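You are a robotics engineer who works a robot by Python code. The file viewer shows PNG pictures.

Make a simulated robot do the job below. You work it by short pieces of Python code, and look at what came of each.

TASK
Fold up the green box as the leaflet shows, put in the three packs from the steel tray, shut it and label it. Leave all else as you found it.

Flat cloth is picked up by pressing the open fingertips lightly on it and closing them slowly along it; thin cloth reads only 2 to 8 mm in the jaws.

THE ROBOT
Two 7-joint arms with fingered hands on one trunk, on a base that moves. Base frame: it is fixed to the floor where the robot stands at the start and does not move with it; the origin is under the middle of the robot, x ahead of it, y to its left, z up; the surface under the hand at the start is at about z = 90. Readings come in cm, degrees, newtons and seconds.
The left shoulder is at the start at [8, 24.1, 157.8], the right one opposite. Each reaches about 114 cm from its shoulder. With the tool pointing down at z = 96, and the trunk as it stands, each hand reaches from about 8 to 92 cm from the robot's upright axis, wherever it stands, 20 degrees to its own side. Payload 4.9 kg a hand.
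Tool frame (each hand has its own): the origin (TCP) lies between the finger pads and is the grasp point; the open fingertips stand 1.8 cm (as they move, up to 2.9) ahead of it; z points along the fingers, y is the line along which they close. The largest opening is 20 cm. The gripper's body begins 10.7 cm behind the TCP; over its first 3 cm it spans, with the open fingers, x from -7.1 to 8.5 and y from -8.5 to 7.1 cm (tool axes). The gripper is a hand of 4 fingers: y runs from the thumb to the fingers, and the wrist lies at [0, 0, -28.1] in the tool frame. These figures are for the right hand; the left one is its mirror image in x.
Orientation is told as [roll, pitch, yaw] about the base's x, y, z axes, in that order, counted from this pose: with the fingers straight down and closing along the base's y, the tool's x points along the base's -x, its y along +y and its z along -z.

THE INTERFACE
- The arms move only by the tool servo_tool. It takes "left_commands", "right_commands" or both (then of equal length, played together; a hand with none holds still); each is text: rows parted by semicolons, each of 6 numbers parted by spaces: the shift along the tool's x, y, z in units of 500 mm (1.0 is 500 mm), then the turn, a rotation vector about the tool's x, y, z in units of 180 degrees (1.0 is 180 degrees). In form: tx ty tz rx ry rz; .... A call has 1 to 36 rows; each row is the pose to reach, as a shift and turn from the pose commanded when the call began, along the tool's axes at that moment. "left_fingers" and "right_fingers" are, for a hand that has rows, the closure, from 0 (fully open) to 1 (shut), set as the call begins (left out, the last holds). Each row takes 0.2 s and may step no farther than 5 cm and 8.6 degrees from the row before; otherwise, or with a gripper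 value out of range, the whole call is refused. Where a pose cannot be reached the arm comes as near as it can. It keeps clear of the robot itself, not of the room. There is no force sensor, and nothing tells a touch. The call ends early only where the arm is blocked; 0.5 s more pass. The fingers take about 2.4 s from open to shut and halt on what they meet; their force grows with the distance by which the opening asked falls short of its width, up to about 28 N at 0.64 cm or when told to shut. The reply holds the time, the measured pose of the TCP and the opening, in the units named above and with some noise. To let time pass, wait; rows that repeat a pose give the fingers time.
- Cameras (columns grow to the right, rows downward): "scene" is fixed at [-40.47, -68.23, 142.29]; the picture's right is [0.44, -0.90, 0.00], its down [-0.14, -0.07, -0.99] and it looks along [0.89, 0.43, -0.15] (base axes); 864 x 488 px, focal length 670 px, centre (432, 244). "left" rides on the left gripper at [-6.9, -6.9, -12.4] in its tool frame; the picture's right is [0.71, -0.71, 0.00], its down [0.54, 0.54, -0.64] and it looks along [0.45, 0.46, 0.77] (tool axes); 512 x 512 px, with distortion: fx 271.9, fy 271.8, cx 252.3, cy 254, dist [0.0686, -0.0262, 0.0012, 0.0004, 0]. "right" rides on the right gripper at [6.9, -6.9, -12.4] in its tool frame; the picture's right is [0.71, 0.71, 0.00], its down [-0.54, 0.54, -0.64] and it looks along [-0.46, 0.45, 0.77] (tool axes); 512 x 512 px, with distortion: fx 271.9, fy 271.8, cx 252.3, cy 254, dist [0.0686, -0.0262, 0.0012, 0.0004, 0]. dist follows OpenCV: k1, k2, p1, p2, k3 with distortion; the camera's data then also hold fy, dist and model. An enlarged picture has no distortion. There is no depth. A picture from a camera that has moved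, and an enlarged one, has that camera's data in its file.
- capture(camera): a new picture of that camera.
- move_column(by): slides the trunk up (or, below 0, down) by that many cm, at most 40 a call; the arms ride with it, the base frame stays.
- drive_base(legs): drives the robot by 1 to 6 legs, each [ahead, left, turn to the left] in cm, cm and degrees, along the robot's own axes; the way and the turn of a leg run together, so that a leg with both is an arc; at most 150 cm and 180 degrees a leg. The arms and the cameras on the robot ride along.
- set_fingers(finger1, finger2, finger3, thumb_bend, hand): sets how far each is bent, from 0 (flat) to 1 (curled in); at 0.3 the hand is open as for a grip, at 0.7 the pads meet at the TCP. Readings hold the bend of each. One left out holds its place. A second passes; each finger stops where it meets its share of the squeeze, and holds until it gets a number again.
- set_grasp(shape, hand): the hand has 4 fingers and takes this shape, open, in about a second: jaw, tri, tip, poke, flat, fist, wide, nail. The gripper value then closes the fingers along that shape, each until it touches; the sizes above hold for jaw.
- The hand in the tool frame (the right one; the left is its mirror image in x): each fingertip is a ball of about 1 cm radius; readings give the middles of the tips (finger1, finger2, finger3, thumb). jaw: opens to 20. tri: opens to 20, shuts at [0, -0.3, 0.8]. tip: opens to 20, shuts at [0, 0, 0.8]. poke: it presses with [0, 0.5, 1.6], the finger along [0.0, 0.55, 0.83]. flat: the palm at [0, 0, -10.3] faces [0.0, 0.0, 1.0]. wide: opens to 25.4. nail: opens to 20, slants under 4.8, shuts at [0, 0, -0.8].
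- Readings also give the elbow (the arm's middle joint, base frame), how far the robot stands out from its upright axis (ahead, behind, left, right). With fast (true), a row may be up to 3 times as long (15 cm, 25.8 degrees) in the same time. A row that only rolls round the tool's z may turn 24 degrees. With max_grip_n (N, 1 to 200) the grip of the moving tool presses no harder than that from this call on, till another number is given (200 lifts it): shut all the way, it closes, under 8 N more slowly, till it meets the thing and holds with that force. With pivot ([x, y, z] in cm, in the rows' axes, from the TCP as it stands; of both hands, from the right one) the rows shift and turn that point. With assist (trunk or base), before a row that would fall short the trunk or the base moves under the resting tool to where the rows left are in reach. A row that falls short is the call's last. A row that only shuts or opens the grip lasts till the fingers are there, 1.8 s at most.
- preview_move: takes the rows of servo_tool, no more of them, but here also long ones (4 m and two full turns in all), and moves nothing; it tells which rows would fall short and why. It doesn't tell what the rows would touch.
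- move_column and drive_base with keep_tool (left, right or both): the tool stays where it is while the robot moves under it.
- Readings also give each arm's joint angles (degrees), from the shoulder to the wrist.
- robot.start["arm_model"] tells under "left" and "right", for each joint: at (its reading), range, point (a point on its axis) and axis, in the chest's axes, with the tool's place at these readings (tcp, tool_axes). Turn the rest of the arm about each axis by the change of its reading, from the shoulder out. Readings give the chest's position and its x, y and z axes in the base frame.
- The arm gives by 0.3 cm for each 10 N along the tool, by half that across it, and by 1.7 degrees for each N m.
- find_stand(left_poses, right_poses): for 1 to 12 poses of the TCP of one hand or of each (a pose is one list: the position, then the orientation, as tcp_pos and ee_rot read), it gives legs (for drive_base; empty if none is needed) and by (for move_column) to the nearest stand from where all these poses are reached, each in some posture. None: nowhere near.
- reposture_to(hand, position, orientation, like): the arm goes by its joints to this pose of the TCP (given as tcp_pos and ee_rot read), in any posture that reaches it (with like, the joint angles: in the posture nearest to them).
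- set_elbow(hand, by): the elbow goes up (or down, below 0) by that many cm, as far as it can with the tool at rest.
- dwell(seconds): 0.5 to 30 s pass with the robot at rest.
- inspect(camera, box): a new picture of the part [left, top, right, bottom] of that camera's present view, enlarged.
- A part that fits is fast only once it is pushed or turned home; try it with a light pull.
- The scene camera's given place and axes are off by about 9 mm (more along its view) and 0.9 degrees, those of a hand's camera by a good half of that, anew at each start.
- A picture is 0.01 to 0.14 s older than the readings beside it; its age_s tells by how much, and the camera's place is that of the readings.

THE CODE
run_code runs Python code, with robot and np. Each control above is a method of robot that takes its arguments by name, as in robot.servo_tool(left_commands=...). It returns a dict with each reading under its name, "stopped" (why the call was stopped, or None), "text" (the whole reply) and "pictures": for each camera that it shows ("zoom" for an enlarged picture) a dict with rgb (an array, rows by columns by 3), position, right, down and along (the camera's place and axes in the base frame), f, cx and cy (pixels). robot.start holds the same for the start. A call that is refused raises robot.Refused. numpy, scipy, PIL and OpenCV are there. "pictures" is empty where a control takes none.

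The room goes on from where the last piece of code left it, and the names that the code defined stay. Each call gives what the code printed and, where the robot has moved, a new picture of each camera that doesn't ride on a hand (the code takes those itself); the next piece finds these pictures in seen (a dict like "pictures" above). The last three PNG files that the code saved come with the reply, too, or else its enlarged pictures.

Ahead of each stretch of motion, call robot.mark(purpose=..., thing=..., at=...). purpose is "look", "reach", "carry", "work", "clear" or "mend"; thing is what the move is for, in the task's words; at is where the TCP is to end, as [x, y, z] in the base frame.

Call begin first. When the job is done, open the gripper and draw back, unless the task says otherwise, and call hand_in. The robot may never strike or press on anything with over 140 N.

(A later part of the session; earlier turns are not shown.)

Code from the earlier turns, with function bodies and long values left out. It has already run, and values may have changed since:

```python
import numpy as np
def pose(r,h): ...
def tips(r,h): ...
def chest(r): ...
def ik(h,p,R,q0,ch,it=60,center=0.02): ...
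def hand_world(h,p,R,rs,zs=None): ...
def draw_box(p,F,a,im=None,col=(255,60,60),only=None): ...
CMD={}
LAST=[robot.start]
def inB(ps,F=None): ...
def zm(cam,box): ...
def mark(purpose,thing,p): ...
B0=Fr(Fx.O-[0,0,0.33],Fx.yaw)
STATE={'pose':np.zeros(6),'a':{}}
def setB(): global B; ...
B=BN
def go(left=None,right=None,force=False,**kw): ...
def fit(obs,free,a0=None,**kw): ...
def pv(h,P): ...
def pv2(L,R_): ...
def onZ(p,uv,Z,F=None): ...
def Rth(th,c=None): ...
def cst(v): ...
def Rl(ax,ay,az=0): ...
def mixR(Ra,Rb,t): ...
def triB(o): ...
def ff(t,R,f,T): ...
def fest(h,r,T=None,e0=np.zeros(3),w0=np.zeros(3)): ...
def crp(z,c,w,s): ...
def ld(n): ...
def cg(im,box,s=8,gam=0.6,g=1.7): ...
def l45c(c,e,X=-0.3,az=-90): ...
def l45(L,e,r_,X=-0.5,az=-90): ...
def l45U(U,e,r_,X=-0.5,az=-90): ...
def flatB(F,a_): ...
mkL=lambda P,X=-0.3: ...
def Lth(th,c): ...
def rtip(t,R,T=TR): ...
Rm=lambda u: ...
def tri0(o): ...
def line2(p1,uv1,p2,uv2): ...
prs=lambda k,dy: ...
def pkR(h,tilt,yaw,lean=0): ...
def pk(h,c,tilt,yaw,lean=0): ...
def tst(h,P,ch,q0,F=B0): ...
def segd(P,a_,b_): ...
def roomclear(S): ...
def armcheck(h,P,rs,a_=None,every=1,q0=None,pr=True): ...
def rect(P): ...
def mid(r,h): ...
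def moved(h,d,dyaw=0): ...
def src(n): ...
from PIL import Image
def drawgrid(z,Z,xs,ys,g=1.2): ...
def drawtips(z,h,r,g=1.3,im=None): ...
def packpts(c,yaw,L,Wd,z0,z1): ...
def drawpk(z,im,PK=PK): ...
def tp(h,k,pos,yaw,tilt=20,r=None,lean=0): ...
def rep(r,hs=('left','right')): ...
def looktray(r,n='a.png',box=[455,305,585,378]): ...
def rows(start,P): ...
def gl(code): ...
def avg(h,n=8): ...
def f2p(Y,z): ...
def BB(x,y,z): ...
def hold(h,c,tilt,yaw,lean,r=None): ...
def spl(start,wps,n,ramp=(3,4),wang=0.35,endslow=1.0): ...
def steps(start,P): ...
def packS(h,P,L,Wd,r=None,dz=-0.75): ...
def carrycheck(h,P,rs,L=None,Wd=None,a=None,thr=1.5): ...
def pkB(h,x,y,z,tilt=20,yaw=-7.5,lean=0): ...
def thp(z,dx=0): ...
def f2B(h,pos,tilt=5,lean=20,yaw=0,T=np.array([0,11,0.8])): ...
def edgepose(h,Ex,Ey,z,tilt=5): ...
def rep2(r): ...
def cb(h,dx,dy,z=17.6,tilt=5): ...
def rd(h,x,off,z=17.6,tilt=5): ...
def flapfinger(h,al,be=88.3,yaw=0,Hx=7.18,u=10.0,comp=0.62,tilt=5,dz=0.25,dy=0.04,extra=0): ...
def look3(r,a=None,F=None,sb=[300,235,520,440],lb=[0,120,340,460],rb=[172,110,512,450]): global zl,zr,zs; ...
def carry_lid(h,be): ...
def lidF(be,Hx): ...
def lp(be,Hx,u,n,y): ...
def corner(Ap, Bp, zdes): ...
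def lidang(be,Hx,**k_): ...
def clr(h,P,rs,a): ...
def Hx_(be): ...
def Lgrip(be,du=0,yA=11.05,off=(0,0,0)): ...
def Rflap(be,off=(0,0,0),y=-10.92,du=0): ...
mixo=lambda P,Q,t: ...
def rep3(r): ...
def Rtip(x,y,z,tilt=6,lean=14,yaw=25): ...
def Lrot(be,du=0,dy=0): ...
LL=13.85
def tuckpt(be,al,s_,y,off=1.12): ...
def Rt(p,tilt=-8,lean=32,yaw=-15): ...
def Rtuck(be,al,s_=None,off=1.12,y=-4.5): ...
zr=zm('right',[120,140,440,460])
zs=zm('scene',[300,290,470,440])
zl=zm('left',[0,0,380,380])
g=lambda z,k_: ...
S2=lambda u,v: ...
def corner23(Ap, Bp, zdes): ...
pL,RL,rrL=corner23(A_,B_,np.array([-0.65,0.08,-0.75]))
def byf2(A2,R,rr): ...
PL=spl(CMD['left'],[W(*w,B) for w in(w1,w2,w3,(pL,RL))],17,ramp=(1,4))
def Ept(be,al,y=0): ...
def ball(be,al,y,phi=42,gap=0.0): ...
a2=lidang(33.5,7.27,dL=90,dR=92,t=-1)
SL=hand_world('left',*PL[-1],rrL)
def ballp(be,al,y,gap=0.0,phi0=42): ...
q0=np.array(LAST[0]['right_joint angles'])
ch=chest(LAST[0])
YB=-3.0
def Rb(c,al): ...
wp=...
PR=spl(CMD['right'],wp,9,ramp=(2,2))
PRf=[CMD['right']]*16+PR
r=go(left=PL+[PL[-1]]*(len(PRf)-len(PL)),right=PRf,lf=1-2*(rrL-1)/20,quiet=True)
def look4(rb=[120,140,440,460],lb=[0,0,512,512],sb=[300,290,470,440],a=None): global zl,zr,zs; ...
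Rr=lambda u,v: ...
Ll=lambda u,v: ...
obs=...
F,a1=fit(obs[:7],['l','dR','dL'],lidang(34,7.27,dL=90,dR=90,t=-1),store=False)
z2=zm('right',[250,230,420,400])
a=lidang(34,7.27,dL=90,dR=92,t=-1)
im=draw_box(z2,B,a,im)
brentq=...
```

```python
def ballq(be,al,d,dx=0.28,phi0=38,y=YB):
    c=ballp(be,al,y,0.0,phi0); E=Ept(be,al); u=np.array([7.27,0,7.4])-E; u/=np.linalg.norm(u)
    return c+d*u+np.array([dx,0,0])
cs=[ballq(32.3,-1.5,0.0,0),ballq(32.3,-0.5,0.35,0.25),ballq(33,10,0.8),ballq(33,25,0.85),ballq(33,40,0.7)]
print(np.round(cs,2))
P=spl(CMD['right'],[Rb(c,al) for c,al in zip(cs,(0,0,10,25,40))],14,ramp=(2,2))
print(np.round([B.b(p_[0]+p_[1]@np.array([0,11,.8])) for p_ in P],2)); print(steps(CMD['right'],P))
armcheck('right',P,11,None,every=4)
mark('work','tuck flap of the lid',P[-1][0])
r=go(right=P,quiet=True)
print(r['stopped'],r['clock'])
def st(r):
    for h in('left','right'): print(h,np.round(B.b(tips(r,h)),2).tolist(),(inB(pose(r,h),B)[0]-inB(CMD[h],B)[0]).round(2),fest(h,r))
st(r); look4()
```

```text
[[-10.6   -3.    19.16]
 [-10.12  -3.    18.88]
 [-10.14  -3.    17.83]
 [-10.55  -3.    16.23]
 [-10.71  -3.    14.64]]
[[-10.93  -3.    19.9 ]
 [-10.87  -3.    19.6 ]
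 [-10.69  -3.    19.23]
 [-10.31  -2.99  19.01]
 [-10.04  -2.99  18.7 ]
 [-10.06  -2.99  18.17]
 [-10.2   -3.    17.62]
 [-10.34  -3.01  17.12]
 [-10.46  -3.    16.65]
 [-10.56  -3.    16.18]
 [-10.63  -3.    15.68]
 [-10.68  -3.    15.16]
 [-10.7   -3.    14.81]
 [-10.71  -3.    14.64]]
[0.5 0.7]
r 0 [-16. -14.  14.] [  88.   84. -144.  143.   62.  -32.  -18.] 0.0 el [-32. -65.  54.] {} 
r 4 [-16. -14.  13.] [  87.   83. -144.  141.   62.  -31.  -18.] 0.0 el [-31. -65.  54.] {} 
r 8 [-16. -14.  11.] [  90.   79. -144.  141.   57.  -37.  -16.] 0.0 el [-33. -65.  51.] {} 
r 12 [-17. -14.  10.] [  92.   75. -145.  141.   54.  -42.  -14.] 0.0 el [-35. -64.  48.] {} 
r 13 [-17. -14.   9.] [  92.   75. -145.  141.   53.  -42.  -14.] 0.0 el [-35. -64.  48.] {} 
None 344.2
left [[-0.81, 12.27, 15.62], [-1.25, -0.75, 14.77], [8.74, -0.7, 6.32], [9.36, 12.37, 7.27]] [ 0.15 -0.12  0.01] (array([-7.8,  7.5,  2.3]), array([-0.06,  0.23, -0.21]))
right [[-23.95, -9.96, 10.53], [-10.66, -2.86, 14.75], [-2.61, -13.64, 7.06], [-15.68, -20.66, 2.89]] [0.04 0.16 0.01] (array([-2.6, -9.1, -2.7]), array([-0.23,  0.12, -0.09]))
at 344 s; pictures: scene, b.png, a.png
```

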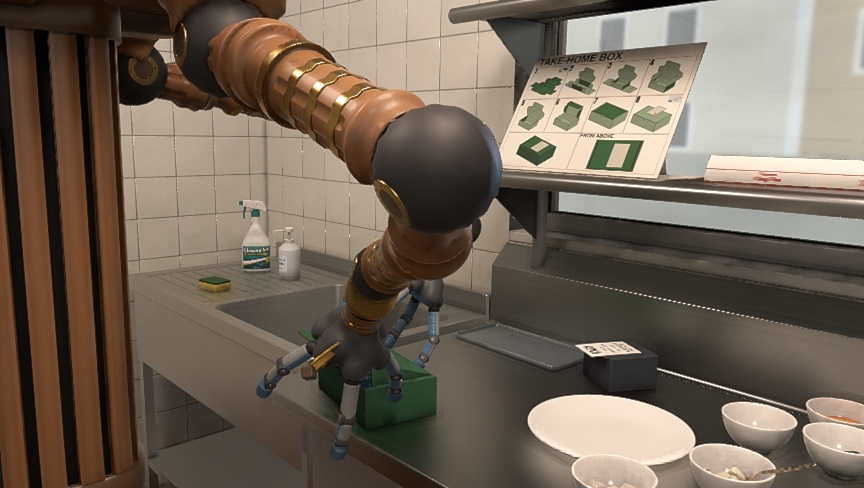

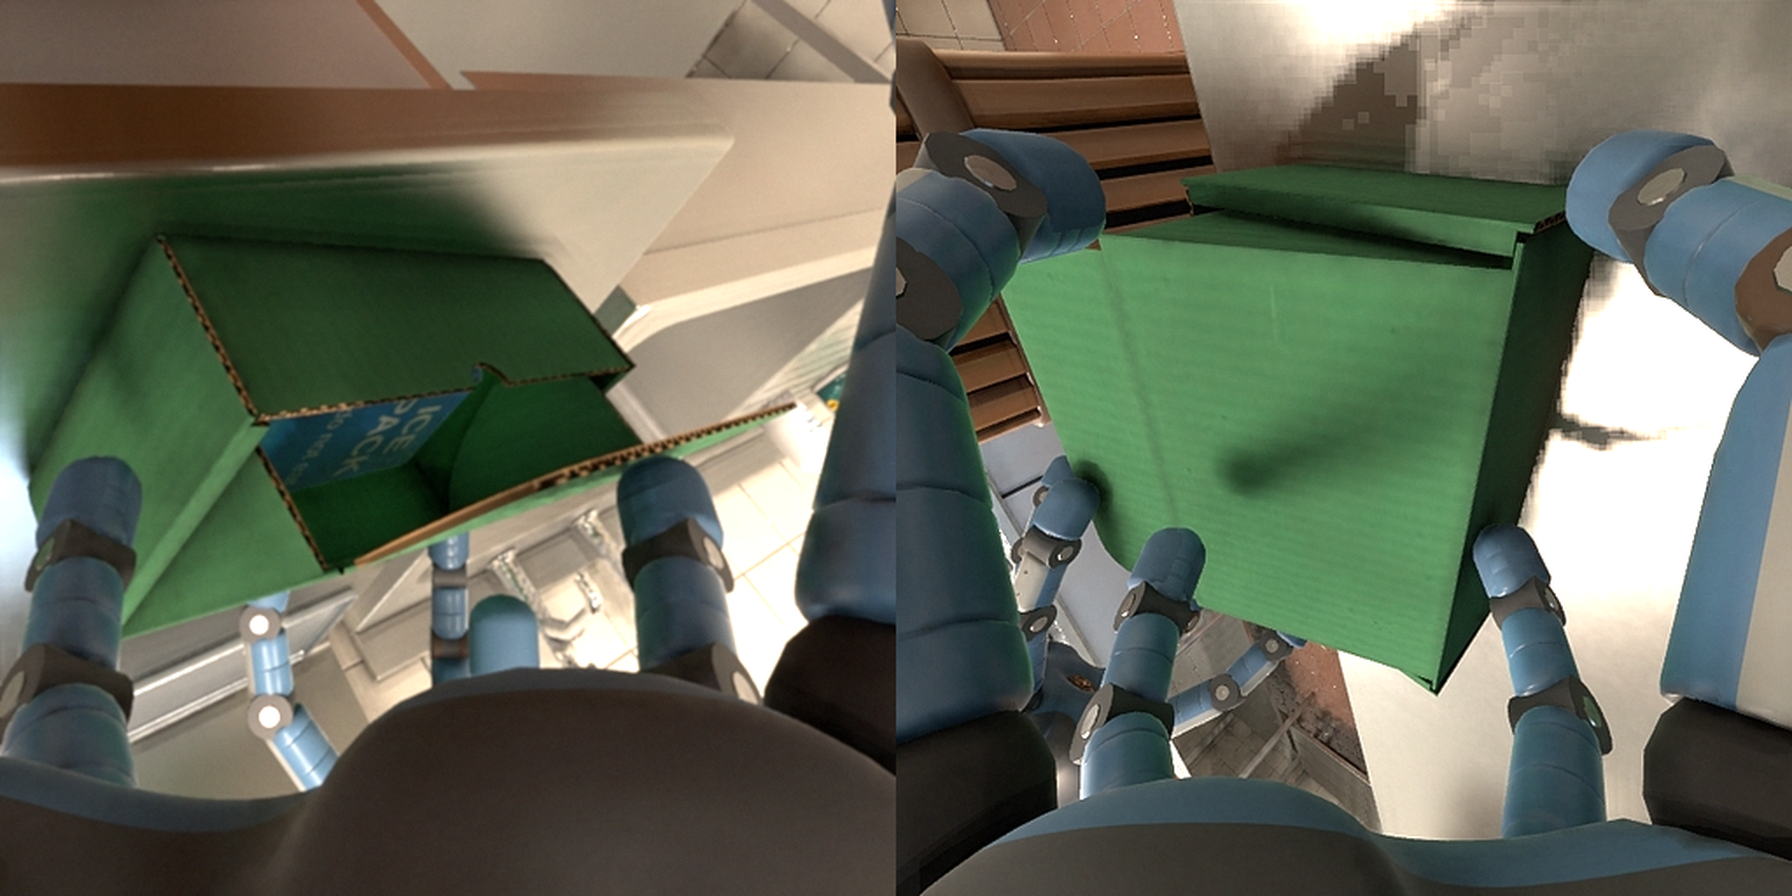

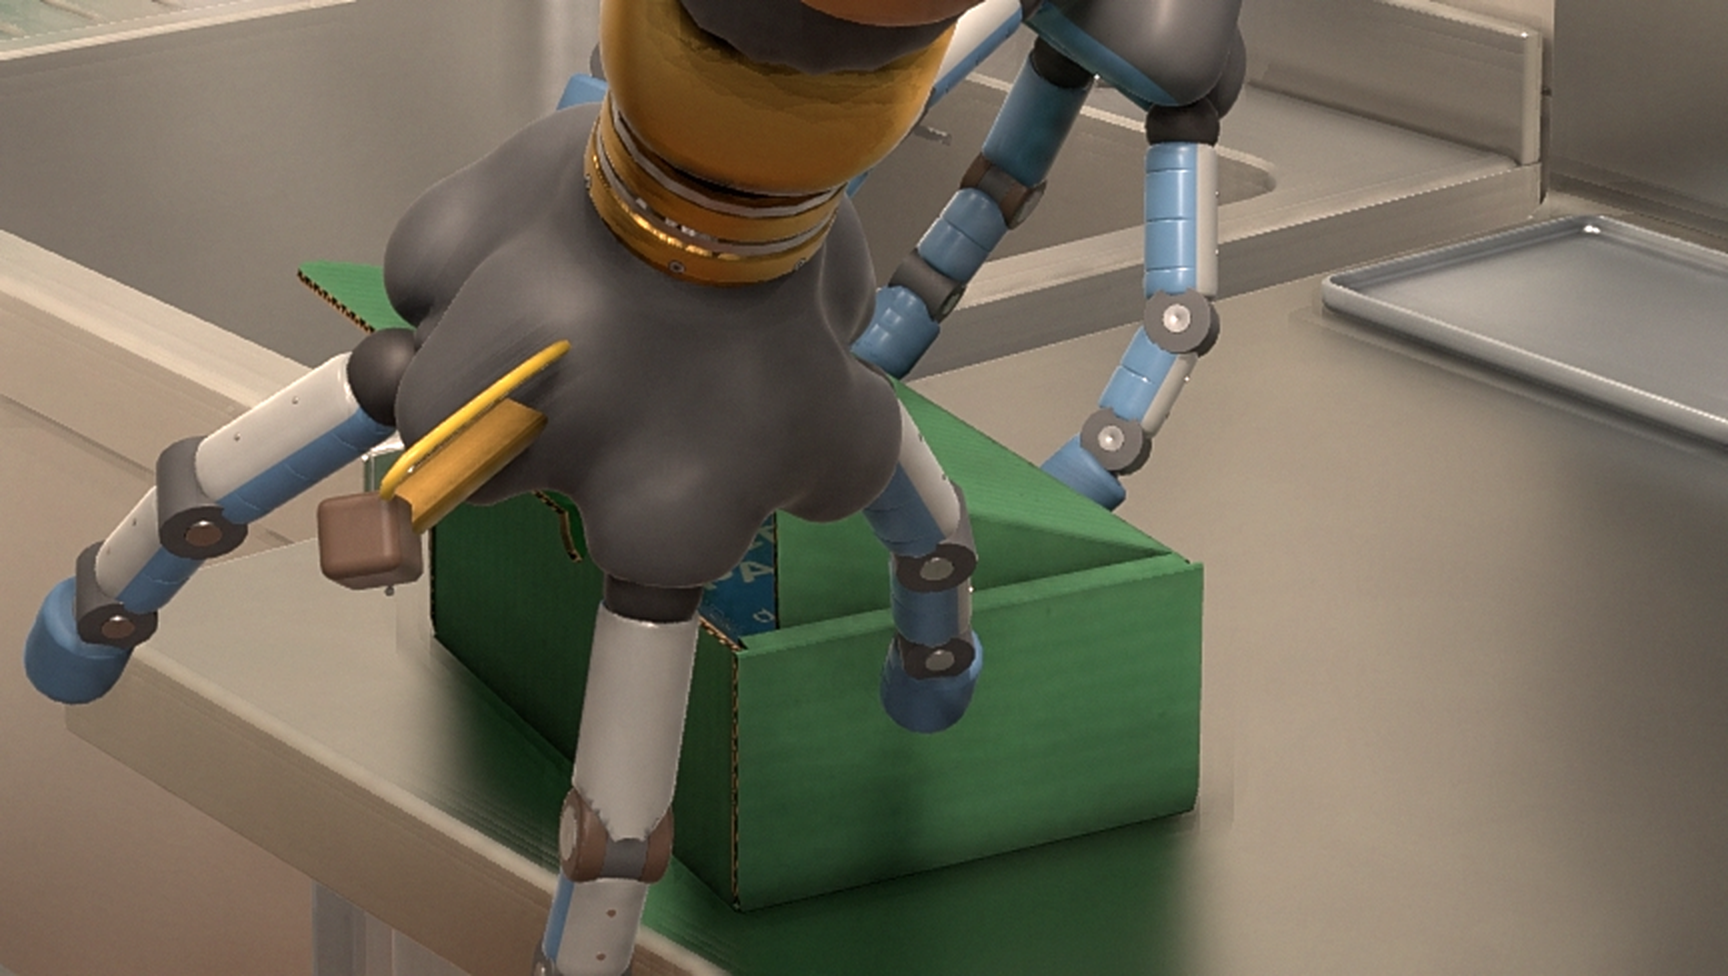

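```python
obs=[(zr,Rr(259,420),'front',-14.5,-11,0),(zr,Rr(632,366),'front',-14.5,11,0),(zr,Rr(160,238),'front',-7.22,-11,0),(zr,Rr(543,260),'front',-7.22,11,0),(zr,Rr(328,569),'lid',28.1,-10.05,0),
(zs,S2(738,646),'front',-14.5,-11,0),(zs,S2(740,908),'front',-7.22,-11,0),(zs,S2(435,637),'front',-7.22,11,0),(zs,S2(1190,562),'back',14.3,-11,0),(zs,S2(299,272),'tuck',34.6,7.6,0),
(zl,Ll(1521,238),'back',14.3,11,0),(zl,Ll(1100,235),'lid',28.1,10.05,0),(zl,Ll(1436,692),'back',14.3,-11,0)]
Bold=B; print(STATE['pose'])
F,a1=fit(obs,['l','t'],lidang(18,7.27,dL=90,dR=90,t=-1),store=False); print(180-a1['b']-a1['l'])
F2,a2_=fit(obs[:5],['l'],lidang(18,7.27,dL=90,dR=90,t=-1),store=False); print(180-a2_['b']-a2_['l'])
F3,a3_=fit(obs[5:10],['l'],lidang(18,7.27,dL=90,dR=90,t=-1),store=False); print(180-a3_['b']-a3_['l'])
for h in('left','right'): print(h,np.round(F.b(tips(r,h)),2).tolist())
z2=zm('right',[250,230,420,400]); z3=zm('left',[290,250,410,370]); z4=zm('left',[50,230,170,350])
Image.fromarray(np.hstack([drawtips(z2,'right',r,1.9),drawtips(z3,'left',r,2.6),drawtips(z4,'right',r,1.7)])).resize((1950,650),Image.LANCZOS).save('b.png')
```

```text
[-2.02 -3.61  0.05 -6.88 -0.05 -0.09]
pose [-1.24 -3.36  0.04 -5.87 -0.19  0.03] {'l': (np.float64(71.9), np.float64(0.5)), 't': (np.float64(1.5), np.float64(1.7))} res mm [0.7 1.2 0.4 1.7 0.8 1.1 1.8 1.1 0.9 3.5 2.5 3.2 1.5]
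18.44631540905567
pose [-1.12 -3.31  0.   -6.09  0.01  0.05] {'l': (np.float64(72.2), np.float64(0.5))} res mm [0.6 0.3 0.3 0.8 0.5]
18.193705454027878
pose [-1.26 -3.35  0.   -5.47 -0.07  0.  ] {'l': (np.float64(72.6), np.float64(0.4))} res mm [0.6 1.2 1.9 1.1 3.4]
17.765885391350537
left [[-1.3, 11.95, 15.58], [-1.96, -1.06, 14.73], [8.0, -1.19, 6.25], [8.85, 11.87, 7.19]]
right [[-24.84, -9.87, 10.58], [-11.41, -3.0, 14.75], [-3.57, -13.93, 7.04], [-16.78, -20.72, 2.92]]
at 344 s; pictures: b.png
```

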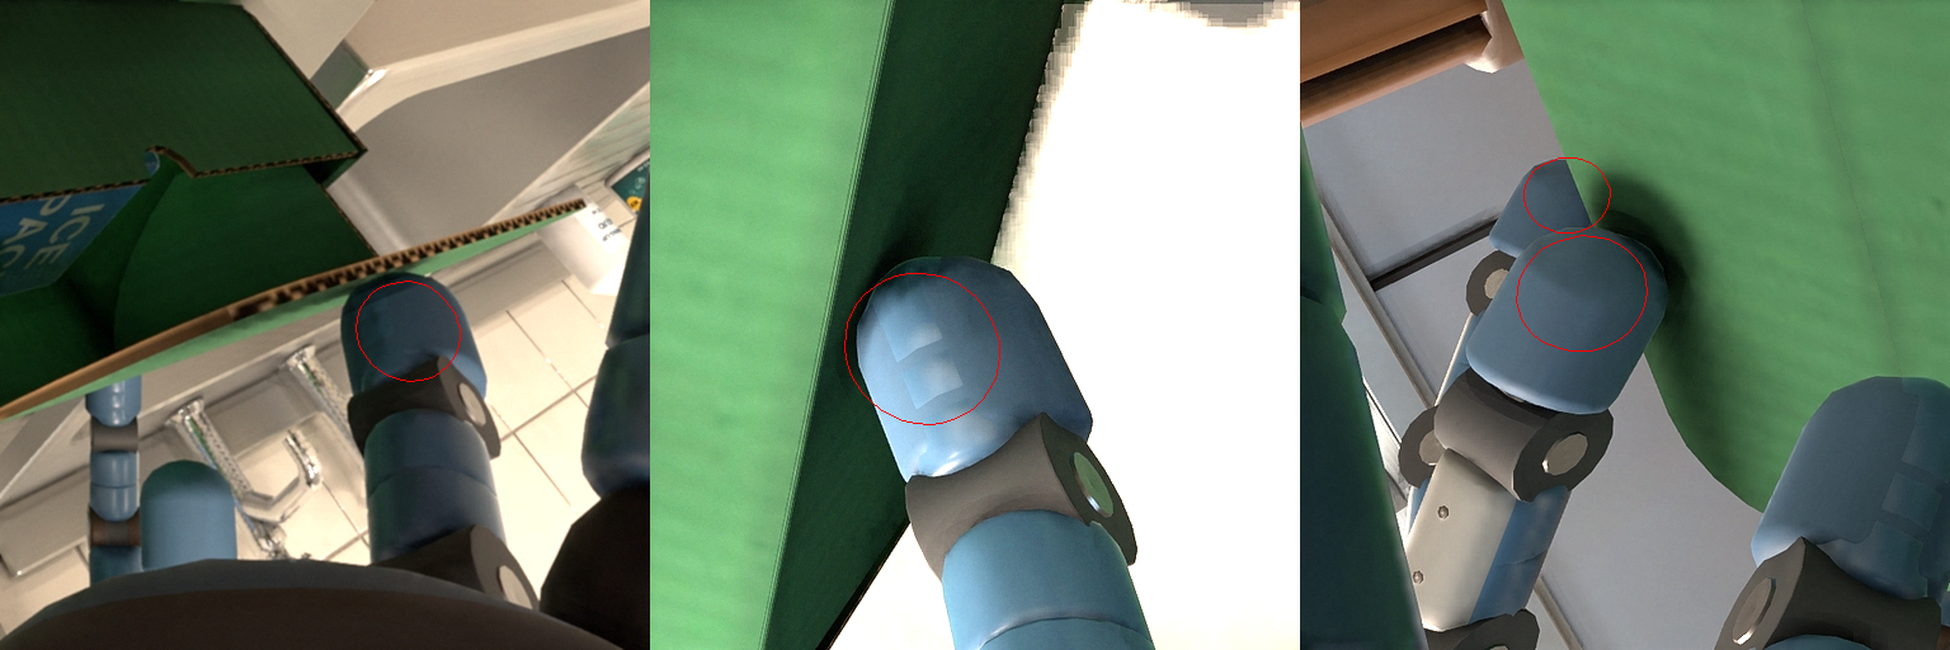

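```python
STATE['pose']=np.array([-1.18,-3.33,0,-5.95,0,0]); setB()
print(r['trunk travel left (down, up)'],r['stands out'],r['robot x, y, heading'])
WC=np.array([-7.35,0,7.52])
def anvil(al):
    def f(be):
        H,U,N=lidF(be,7.27); C_=H+LL*U; gm=np.radians(be-al); Nn=np.array([np.sin(gm),0,np.cos(gm)])
        return (C_-WC)@Nn-0.125
    return brentq(f,-3,25)
for al in(0,15,30,45,55,65,75): be=anvil(al); print(al,round(be,1),Ept(be,al).round(2),tuckpt(be,al,5.8,YB,1.2).round(2))
q0=np.array(r['right_joint angles']); ch=chest(r)
for c in[(-12.3,YB,8.9),(-12.4,YB,6.0),(-12.5,YB,4.0)]:
  for tilt,lean,yaw in[(-8,25,-12),(-4,18,-12),(0,14,-10),(-5,10,-10),(0,14,0),(-5,10,0),(5,20,-5),(5,20,5)]:
    p_=Rt(c,tilt,lean,yaw); o=ik('right',*p_,q0,ch,it=80,center=0.0)
    T=B.b(p_[0]+np.array([[11,0,.8],[-11,0,.8],[0,-11,.8]])@p_[1].T)
    print(c,tilt,lean,yaw,'q',o[0].round(0),round(o[1],2),'f3',T[1].round(1),'th0',B0.b(B.w(T[2])).round(1),'f1_0',B0.b(B.w(T[0])).round(1))
```

```text
[-54.4, 29.6] [71.2, 30.0, 35.3, 75.3] [31.83, 22.42, -26.3]
0 1.0 [-13.13   0.     7.74] [-12.36  -3.     8.93]
15 1.8 [-12.95   0.     6.33] [-12.49  -3.     7.67]
30 2.8 [-12.39   0.     5.07] [-12.27  -3.     6.48]
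45 4.1 [-11.49   0.     4.09] [-11.71  -3.     5.49]
55 5.3 [-10.76   0.     3.7 ] [-11.19  -3.     5.05]
65 7.3 [-9.97  0.    3.61] [-10.58  -3.     4.89]
75 10.4 [-9.16  0.    4.  ] [-9.93 -3.    5.19]
(-12.3, -3.0, 8.9) -8 25 -12 q [  92.   69. -147.  139.   44.  -52.   -8.] 0.0 f3 [ -4.4 -14.9   2.8] th0 [-21.1 -23.6  -0.3] f1_0 [-27.8 -11.    5.8]
(-12.3, -3.0, 8.9) -4 18 -12 q [  86.   69. -146.  143.   36.  -62.    2.] 0.0 f3 [ -4.  -15.5   4.7] th0 [-20.6 -24.8   2.1] f1_0 [-27.6 -11.5   6.3]
(-12.3, -3.0, 8.9) 0 14 -10 q [  83.   69. -145.  145.   31.  -68.    5.] 0.0 f3 [ -3.3 -15.4   6.2] th0 [-19.6 -25.6   3.6] f1_0 [-27.2 -12.3   6.2]
(-12.3, -3.0, 8.9) -5 10 -10 q [  67.   77. -143.  144.   40.  -63.   18.] 0.0 f3 [ -3.6 -15.5   6. ] th0 [-20.  -25.8   5.1] f1_0 [-27.4 -12.4   8. ]
(-12.3, -3.0, 8.9) 0 14 0 q [  70.   77. -144.  143.   36.  -58.    5.] 0.0 f3 [ -1.3 -13.7   6.2] th0 [-15.9 -26.3   3.6] f1_0 [-25.8 -14.5   6.2]
(-12.3, -3.0, 8.9) -5 10 0 q [  59.   84. -142.  142.   44.  -55.   13.] 0.0 f3 [ -1.5 -13.8   6. ] th0 [-16.3 -26.6   5.1] f1_0 [-25.9 -14.7   8. ]
(-12.3, -3.0, 8.9) 5 20 -5 q [ 100.   63. -147.  143.   30.  -64.  -18.] 0.91 f3 [ -2.  -14.3   6.1] th0 [-17.  -25.5   1.4] f1_0 [-26.1 -13.2   4.2]
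(-12.3, -3.0, 8.9) 5 20 5 q [  79.   75. -145.  140.   34.  -52.  -10.] 0.0 f3 [ -0.2 -12.3   6.1] th0 [-13.4 -25.7   1.4] f1_0 [-24.5 -15.2   4.2]
(-12.4, -3.0, 6.0) -8 25 -12 q [ 103.   61. -147.  135.   45.  -59.  -22.] 0.66 f3 [ -4.5 -14.9  -0.1] th0 [-21.2 -23.6  -3.2] f1_0 [-27.9 -11.    2.9]
(-12.4, -3.0, 6.0) -4 18 -12 q [  97.   62. -147.  139.   36.  -66.  -10.] 0.43 f3 [ -4.1 -15.5   1.8] th0 [-20.7 -24.8  -0.8] f1_0 [-27.7 -11.5   3.4]
(-12.4, -3.0, 6.0) 0 14 -10 q [  92.   62. -147.  142.   30.  -71.   -6.] 0.46 f3 [ -3.4 -15.4   3.3] th0 [-19.7 -25.6   0.7] f1_0 [-27.3 -12.3   3.3]
(-12.4, -3.0, 6.0) -5 10 -10 q [  72.   71. -144.  141.   38.  -66.   11.] 0.0 f3 [ -3.7 -15.5   3.1] th0 [-20.1 -25.8   2.2] f1_0 [-27.5 -12.4   5.1]
(-12.4, -3.0, 6.0) 0 14 0 q [  74.   72. -145.  139.   35.  -60.   -1.] 0.0 f3 [ -1.4 -13.7   3.3] th0 [-16.  -26.3   0.7] f1_0 [-25.9 -14.5   3.3]
(-12.4, -3.0, 6.0) -5 10 0 q [  62.   78. -143.  138.   43.  -58.    8.] 0.0 f3 [ -1.6 -13.8   3.1] th0 [-16.4 -26.5   2.2] f1_0 [-26.  -14.6   5.1]
(-12.4, -3.0, 6.0) 5 20 -5 q [ 102.   61. -147.  140.   29.  -63.  -21.] 3.21 f3 [ -2.1 -14.3   3.2] th0 [-17.1 -25.4  -1.5] f1_0 [-26.2 -13.2   1.3]
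(-12.4, -3.0, 6.0) 5 20 5 q [  83.   70. -146.  137.   33.  -53.  -16.] 0.0 f3 [ -0.3 -12.3   3.2] th0 [-13.5 -25.7  -1.5] f1_0 [-24.6 -15.2   1.3]
(-12.5, -3.0, 4.0) -8 25 -12 q [ 107.   58. -147.  133.   45.  -60.  -26.] 1.99 f3 [ -4.6 -14.9  -2.1] th0 [-21.3 -23.6  -5.2] f1_0 [-28.  -10.9   0.9]
(-12.5, -3.0, 4.0) -4 18 -12 q [  99.   60. -147.  137.   35.  -66.  -13.] 1.95 f3 [ -4.2 -15.5  -0.2] th0 [-20.8 -24.8  -2.8] f1_0 [-27.8 -11.5   1.4]
(-12.5, -3.0, 4.0) 0 14 -10 q [  93.   61. -147.  139.   29.  -69.   -7.] 2.07 f3 [ -3.5 -15.4   1.3] th0 [-19.8 -25.5  -1.3] f1_0 [-27.4 -12.3   1.3]
(-12.5, -3.0, 4.0) -5 10 -10 q [  76.   68. -145.  138.   37.  -67.    7.] 0.0 f3 [ -3.8 -15.5   1.1] th0 [-20.2 -25.8   0.2] f1_0 [-27.6 -12.4   3.1]
(-12.5, -3.0, 4.0) 0 14 0 q [  78.   69. -146.  137.   34.  -61.   -5.] 0.0 f3 [ -1.5 -13.7   1.3] th0 [-16.1 -26.2  -1.3] f1_0 [-26.  -14.5   1.3]
(-12.5, -3.0, 4.0) -5 10 0 q [  65.   75. -144.  136.   42.  -59.    5.] 0.0 f3 [ -1.7 -13.8   1.1] th0 [-16.5 -26.5   0.2] f1_0 [-26.1 -14.6   3.1]
(-12.5, -3.0, 4.0) 5 20 -5 q [ 103.   60. -147.  137.   28.  -61.  -23.] 4.76 f3 [ -2.2 -14.3   1.2] th0 [-17.2 -25.4  -3.5] f1_0 [-26.3 -13.1  -0.7]
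(-12.5, -3.0, 4.0) 5 20 5 q [  88.   66. -147.  134.   34.  -54.  -22.] 0.01 f3 [ -0.4 -12.3   1.2] th0 [-13.6 -25.7  -3.5] f1_0 [-24.7 -15.2  -0.7]
at 344 s; pictures: none, as the robot has not moved
```

```python
cur=B.b(CMD['right'][0]+CMD['right'][1]@np.array([0,11,.8])); print(cur,B.b(tips(r,'right'))[1])
YB=-2.6
wp=[Rt(tuckpt(10,0,6.1,-2.85,1.22),-6,20,-8),Rt(tuckpt(1.0,0,5.95,YB,1.3),-3.5,10,-6),Rt(tuckpt(anvil(14),14,5.55,YB,1.25),-3,9,-6)]
P=spl(CMD['right'],wp,12,ramp=(2,4)); print(steps(CMD['right'],P))
for i,p_ in enumerate(P):
    T=B.b(p_[0]+np.array([[0,11,.8],[-11,0,.8]])@p_[1].T); c=T[0]; be=max(1,np.degrees(np.arctan2(c[2]-7.4,7.27-c[0]))-3.6)
    print(i,T.round(1).tolist(),clr('right',p_,11,lidang(be,7.27,dL=90,dR=90,t=0)))
mark('work','tuck flap of the lid',P[-1][0])
r=go(right=P,quiet=True); print(r['stopped'],r['clock']); st(r); print(r['right_joint angles']); look4()
```

```text
[-11.56  -3.19  14.64] [-11.51  -3.06  14.75]
[0.6 3. ]
0 [[-11.6, -3.2, 14.5], [-3.6, -14.2, 7.0]] {'tuck': -0.1}
1 [[-11.7, -3.1, 14.1], [-3.5, -14.3, 7.0]] {'tuck': -0.1}
2 [[-11.8, -3.0, 13.5], [-3.4, -14.4, 7.1]] {'tuck': -0.1}
3 [[-11.9, -3.0, 12.9], [-3.3, -14.5, 7.1]] {'tuck': -0.1}
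4 [[-12.1, -2.9, 12.4], [-3.2, -14.5, 7.2]] {'tuck': -0.1}
5 [[-12.2, -2.8, 11.8], [-3.1, -14.6, 7.2]] {'tuck': -0.1}
6 [[-12.4, -2.7, 11.1], [-3.1, -14.6, 7.2]] {'tuck': -0.1}
7 [[-12.5, -2.7, 10.3], [-3.0, -14.6, 7.0]] {'tuck': -0.1}
8 [[-12.5, -2.6, 9.4], [-2.9, -14.5, 6.6]] {'tuck': -0.1}
9 [[-12.4, -2.6, 8.6], [-2.7, -14.5, 6.2]] {'tuck': -0.5}
10 [[-12.3, -2.6, 8.1], [-2.6, -14.5, 5.8]] {'tuck': -1.0}
11 [[-12.3, -2.6, 7.9], [-2.6, -14.5, 5.6]] {'tuck': -1.2}
None 347.1
left [[-1.45, 11.89, 15.62], [-2.07, -1.12, 14.77], [7.92, -1.13, 6.48], [8.78, 11.86, 7.29]] [ 0.13 -0.13  0.01] (array([-6.8,  8.4,  2.1]), array([-0.06,  0.23, -0.27]))
right [[-24.4, -12.21, 6.7], [-12.38, -2.55, 7.96], [-2.61, -14.47, 5.55], [-14.63, -24.04, 4.26]] [ 0.03  0.05 -0.03] (array([-2.4, -3.3,  0.8]), array([-0.47,  0.05, -0.  ]))
[76.2, 68.9, -141.4, 143.8, 38.1, -72.0, 4.2]
at 347 s; pictures: scene, b.png, a.png
```

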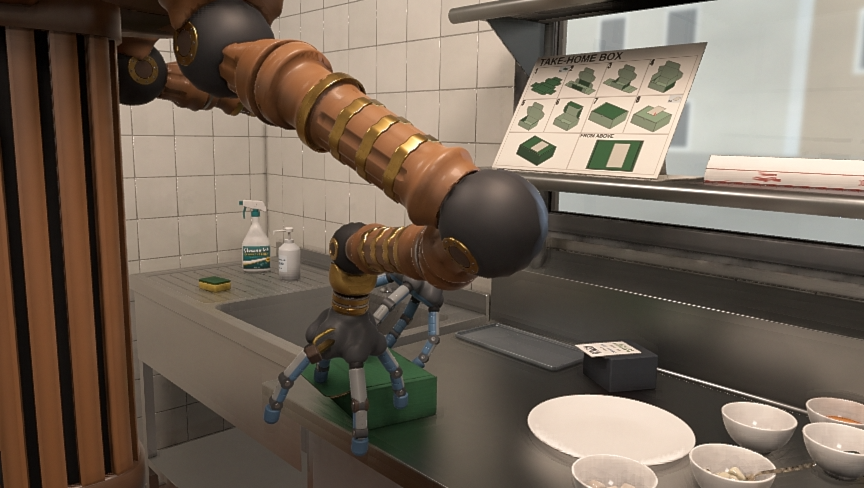

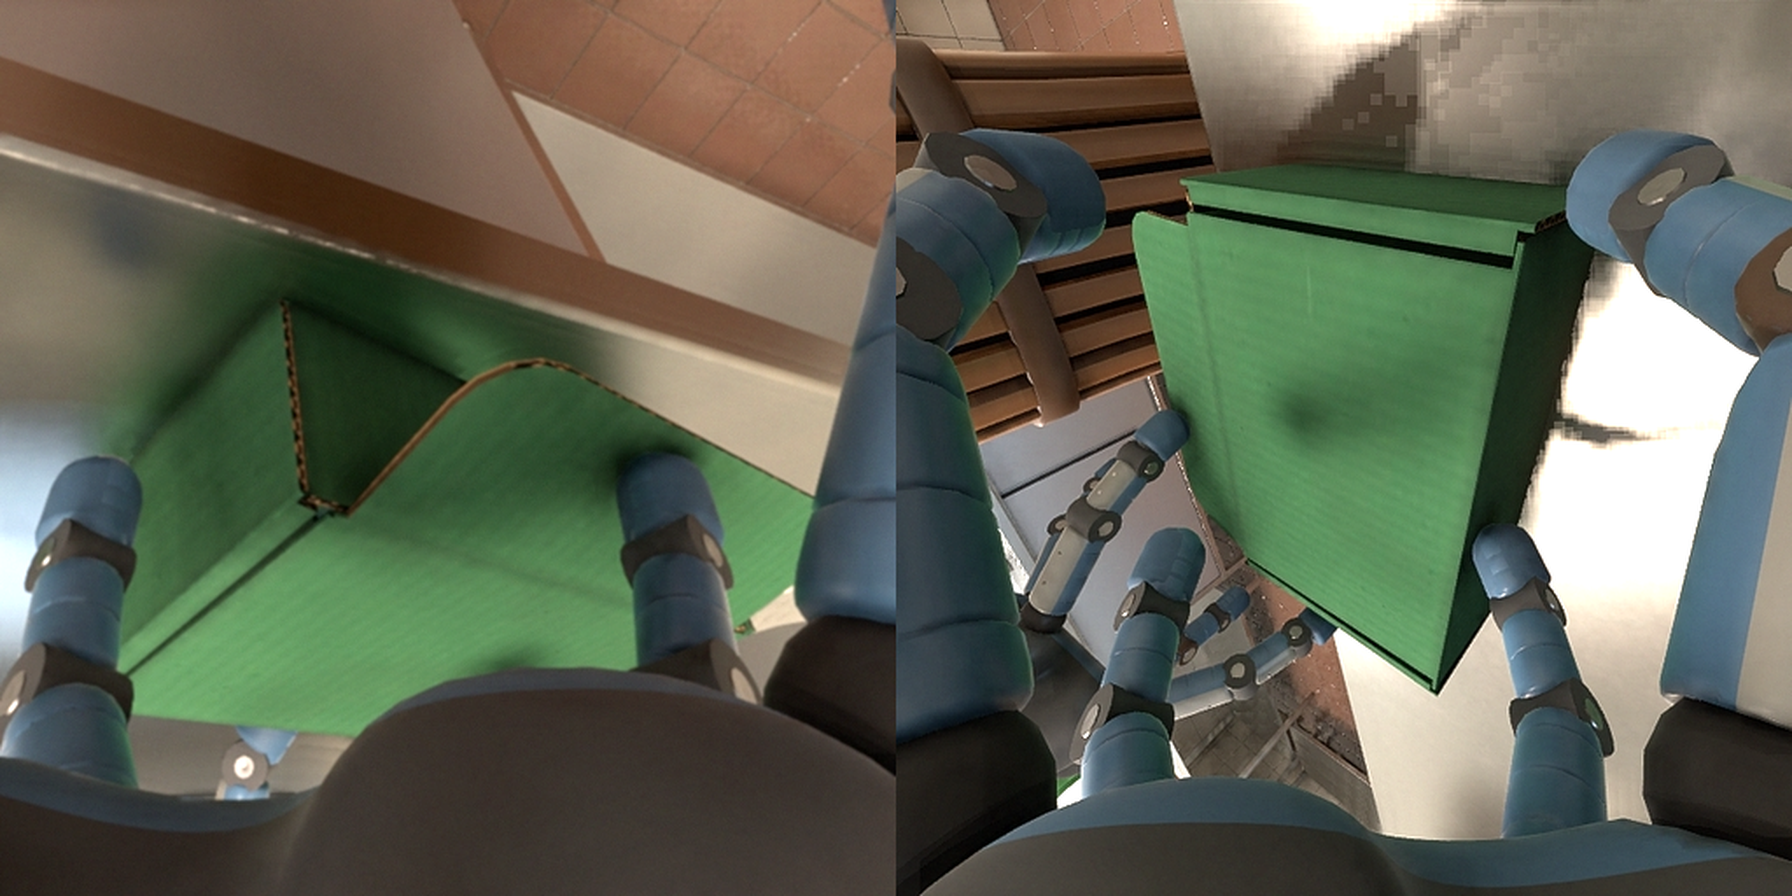

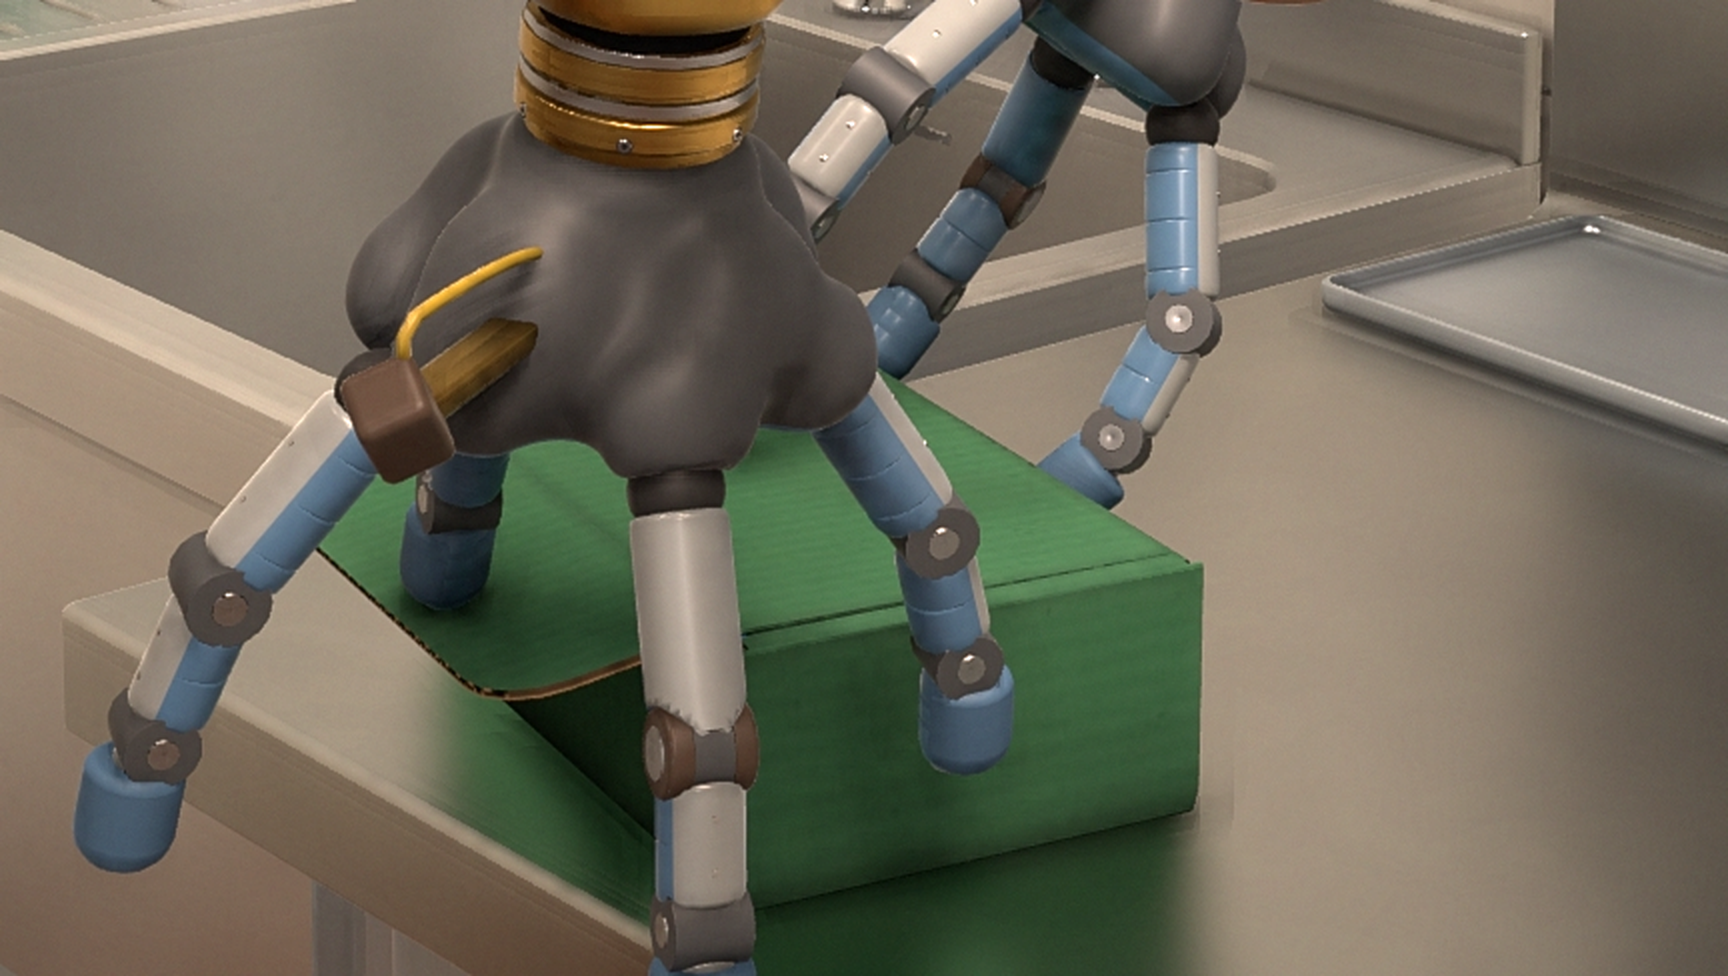

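```python
def side(be,al,phi,rr=1.0,dz=0.0,y=None):
    ph=np.radians(phi); return tuckpt(be,al,6.55,YB if y is None else y,0.12)+rr*np.array([-np.cos(ph),0,np.sin(ph)])+np.array([0,0,dz])
cs=[tuckpt(anvil(30),30,5.3,YB,1.22),tuckpt(anvil(47),47,5.3,YB,1.15),tuckpt(anvil(52),52,6.3,YB,1.12),side(anvil(52),52,22,1.0),side(anvil(52),52,0,0.95,-0.1)]
os_=[(-3,8,-5),(-2.5,7,-4),(-2,6,-3),(-2,5.5,-2.5),(-2,5,-2)]
print(np.round(cs,2))
P=spl(CMD['right'],[Rt(c,*o) for c,o in zip(cs,os_)],14,ramp=(2,2)); print(steps(CMD['right'],P))
for i,p_ in enumerate(P):
    T=B.b(p_[0]+np.array([[0,11,.8],[-11,0,.8],[0,-11,.8]])@p_[1].T); print(i,T.round(2).tolist())
armcheck('right',P,11,None,every=4); print(pv('right',P))
mark('work','tuck flap of the lid',P[-1][0])
r=go(right=P,quiet=True); print(r['stopped'],r['clock']); st(r); print(r['right_joint angles']); look4()
```

```text
[[-11.83  -2.6    6.72]
 [-11.22  -2.6    5.69]
 [-11.64  -2.6    4.74]
 [-12.    -2.6    4.25]
 [-12.03  -2.6    3.77]]
[0.4 0.6]
0 [[-12.23, -2.6, 7.74], [-2.51, -14.53, 5.47], [-14.65, -24.2, 4.34]]
1 [[-12.17, -2.6, 7.51], [-2.41, -14.5, 5.27], [-14.51, -24.22, 4.18]]
2 [[-12.06, -2.6, 7.17], [-2.24, -14.46, 4.99], [-14.28, -24.25, 3.96]]
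3 [[-11.91, -2.6, 6.85], [-2.03, -14.42, 4.72], [-14.02, -24.28, 3.75]]
4 [[-11.71, -2.6, 6.56], [-1.76, -14.38, 4.5], [-13.71, -24.3, 3.56]]
5 [[-11.49, -2.6, 6.29], [-1.47, -14.34, 4.31], [-13.36, -24.33, 3.4]]
6 [[-11.3, -2.6, 6.01], [-1.22, -14.3, 4.11], [-13.06, -24.35, 3.22]]
7 [[-11.22, -2.6, 5.69], [-1.07, -14.25, 3.87], [-12.86, -24.37, 3.01]]
8 [[-11.31, -2.6, 5.29], [-1.07, -14.19, 3.59], [-12.77, -24.41, 2.77]]
9 [[-11.52, -2.6, 4.89], [-1.2, -14.12, 3.31], [-12.82, -24.43, 2.52]]
10 [[-11.82, -2.6, 4.53], [-1.41, -14.06, 3.04], [-12.96, -24.46, 2.31]]
11 [[-12.02, -2.6, 4.18], [-1.54, -14.0, 2.76], [-13.02, -24.48, 2.1]]
12 [[-12.04, -2.6, 3.91], [-1.5, -13.96, 2.54], [-12.93, -24.49, 1.94]]
13 [[-12.03, -2.6, 3.77], [-1.46, -13.93, 2.43], [-12.86, -24.5, 1.85]]
r 0 [-16. -15.   7.] [  73.   70. -141.  143.   39.  -72.    6.] 0.0 el [-22. -60.  44.] {} 
r 4 [-15. -16.   6.] [  71.   70. -140.  141.   40.  -71.    6.] 0.0 el [-20. -59.  44.] {} 
r 8 [-15. -16.   5.] [  70.   69. -140.  139.   39.  -72.    5.] 0.0 el [-19. -59.  44.] {} 
r 12 [-15. -16.   4.] [  70.   67. -141.  138.   38.  -74.    3.] 0.0 el [-20. -58.  42.] {} 
r 13 [-15. -16.   4.] [  70.   67. -141.  138.   38.  -74.    3.] 0.0 el [-20. -58.  42.] {} 
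every row is in reach
None 350.4
left [[-1.44, 11.93, 15.63], [-2.05, -1.09, 14.8], [7.99, -1.2, 6.48], [8.79, 11.89, 7.29]] [ 0.15 -0.1   0.03] (array([-7.3,  6.1,  1.3]), array([ 0.02,  0.22, -0.3 ]))
right [[-23.47, -13.05, 3.51], [-12.23, -2.17, 4.37], [-1.55, -13.56, 2.74], [-12.72, -24.15, 1.88]] [-0.02  0.24  0.3 ] (array([  1.6, -17.1, -11. ]), array([-0.88,  0.03, -0.35]))
[71.2, 67.1, -141.9, 139.3, 36.8, -73.2, 2.3]
at 350 s; pictures: scene, b.png, a.png
```

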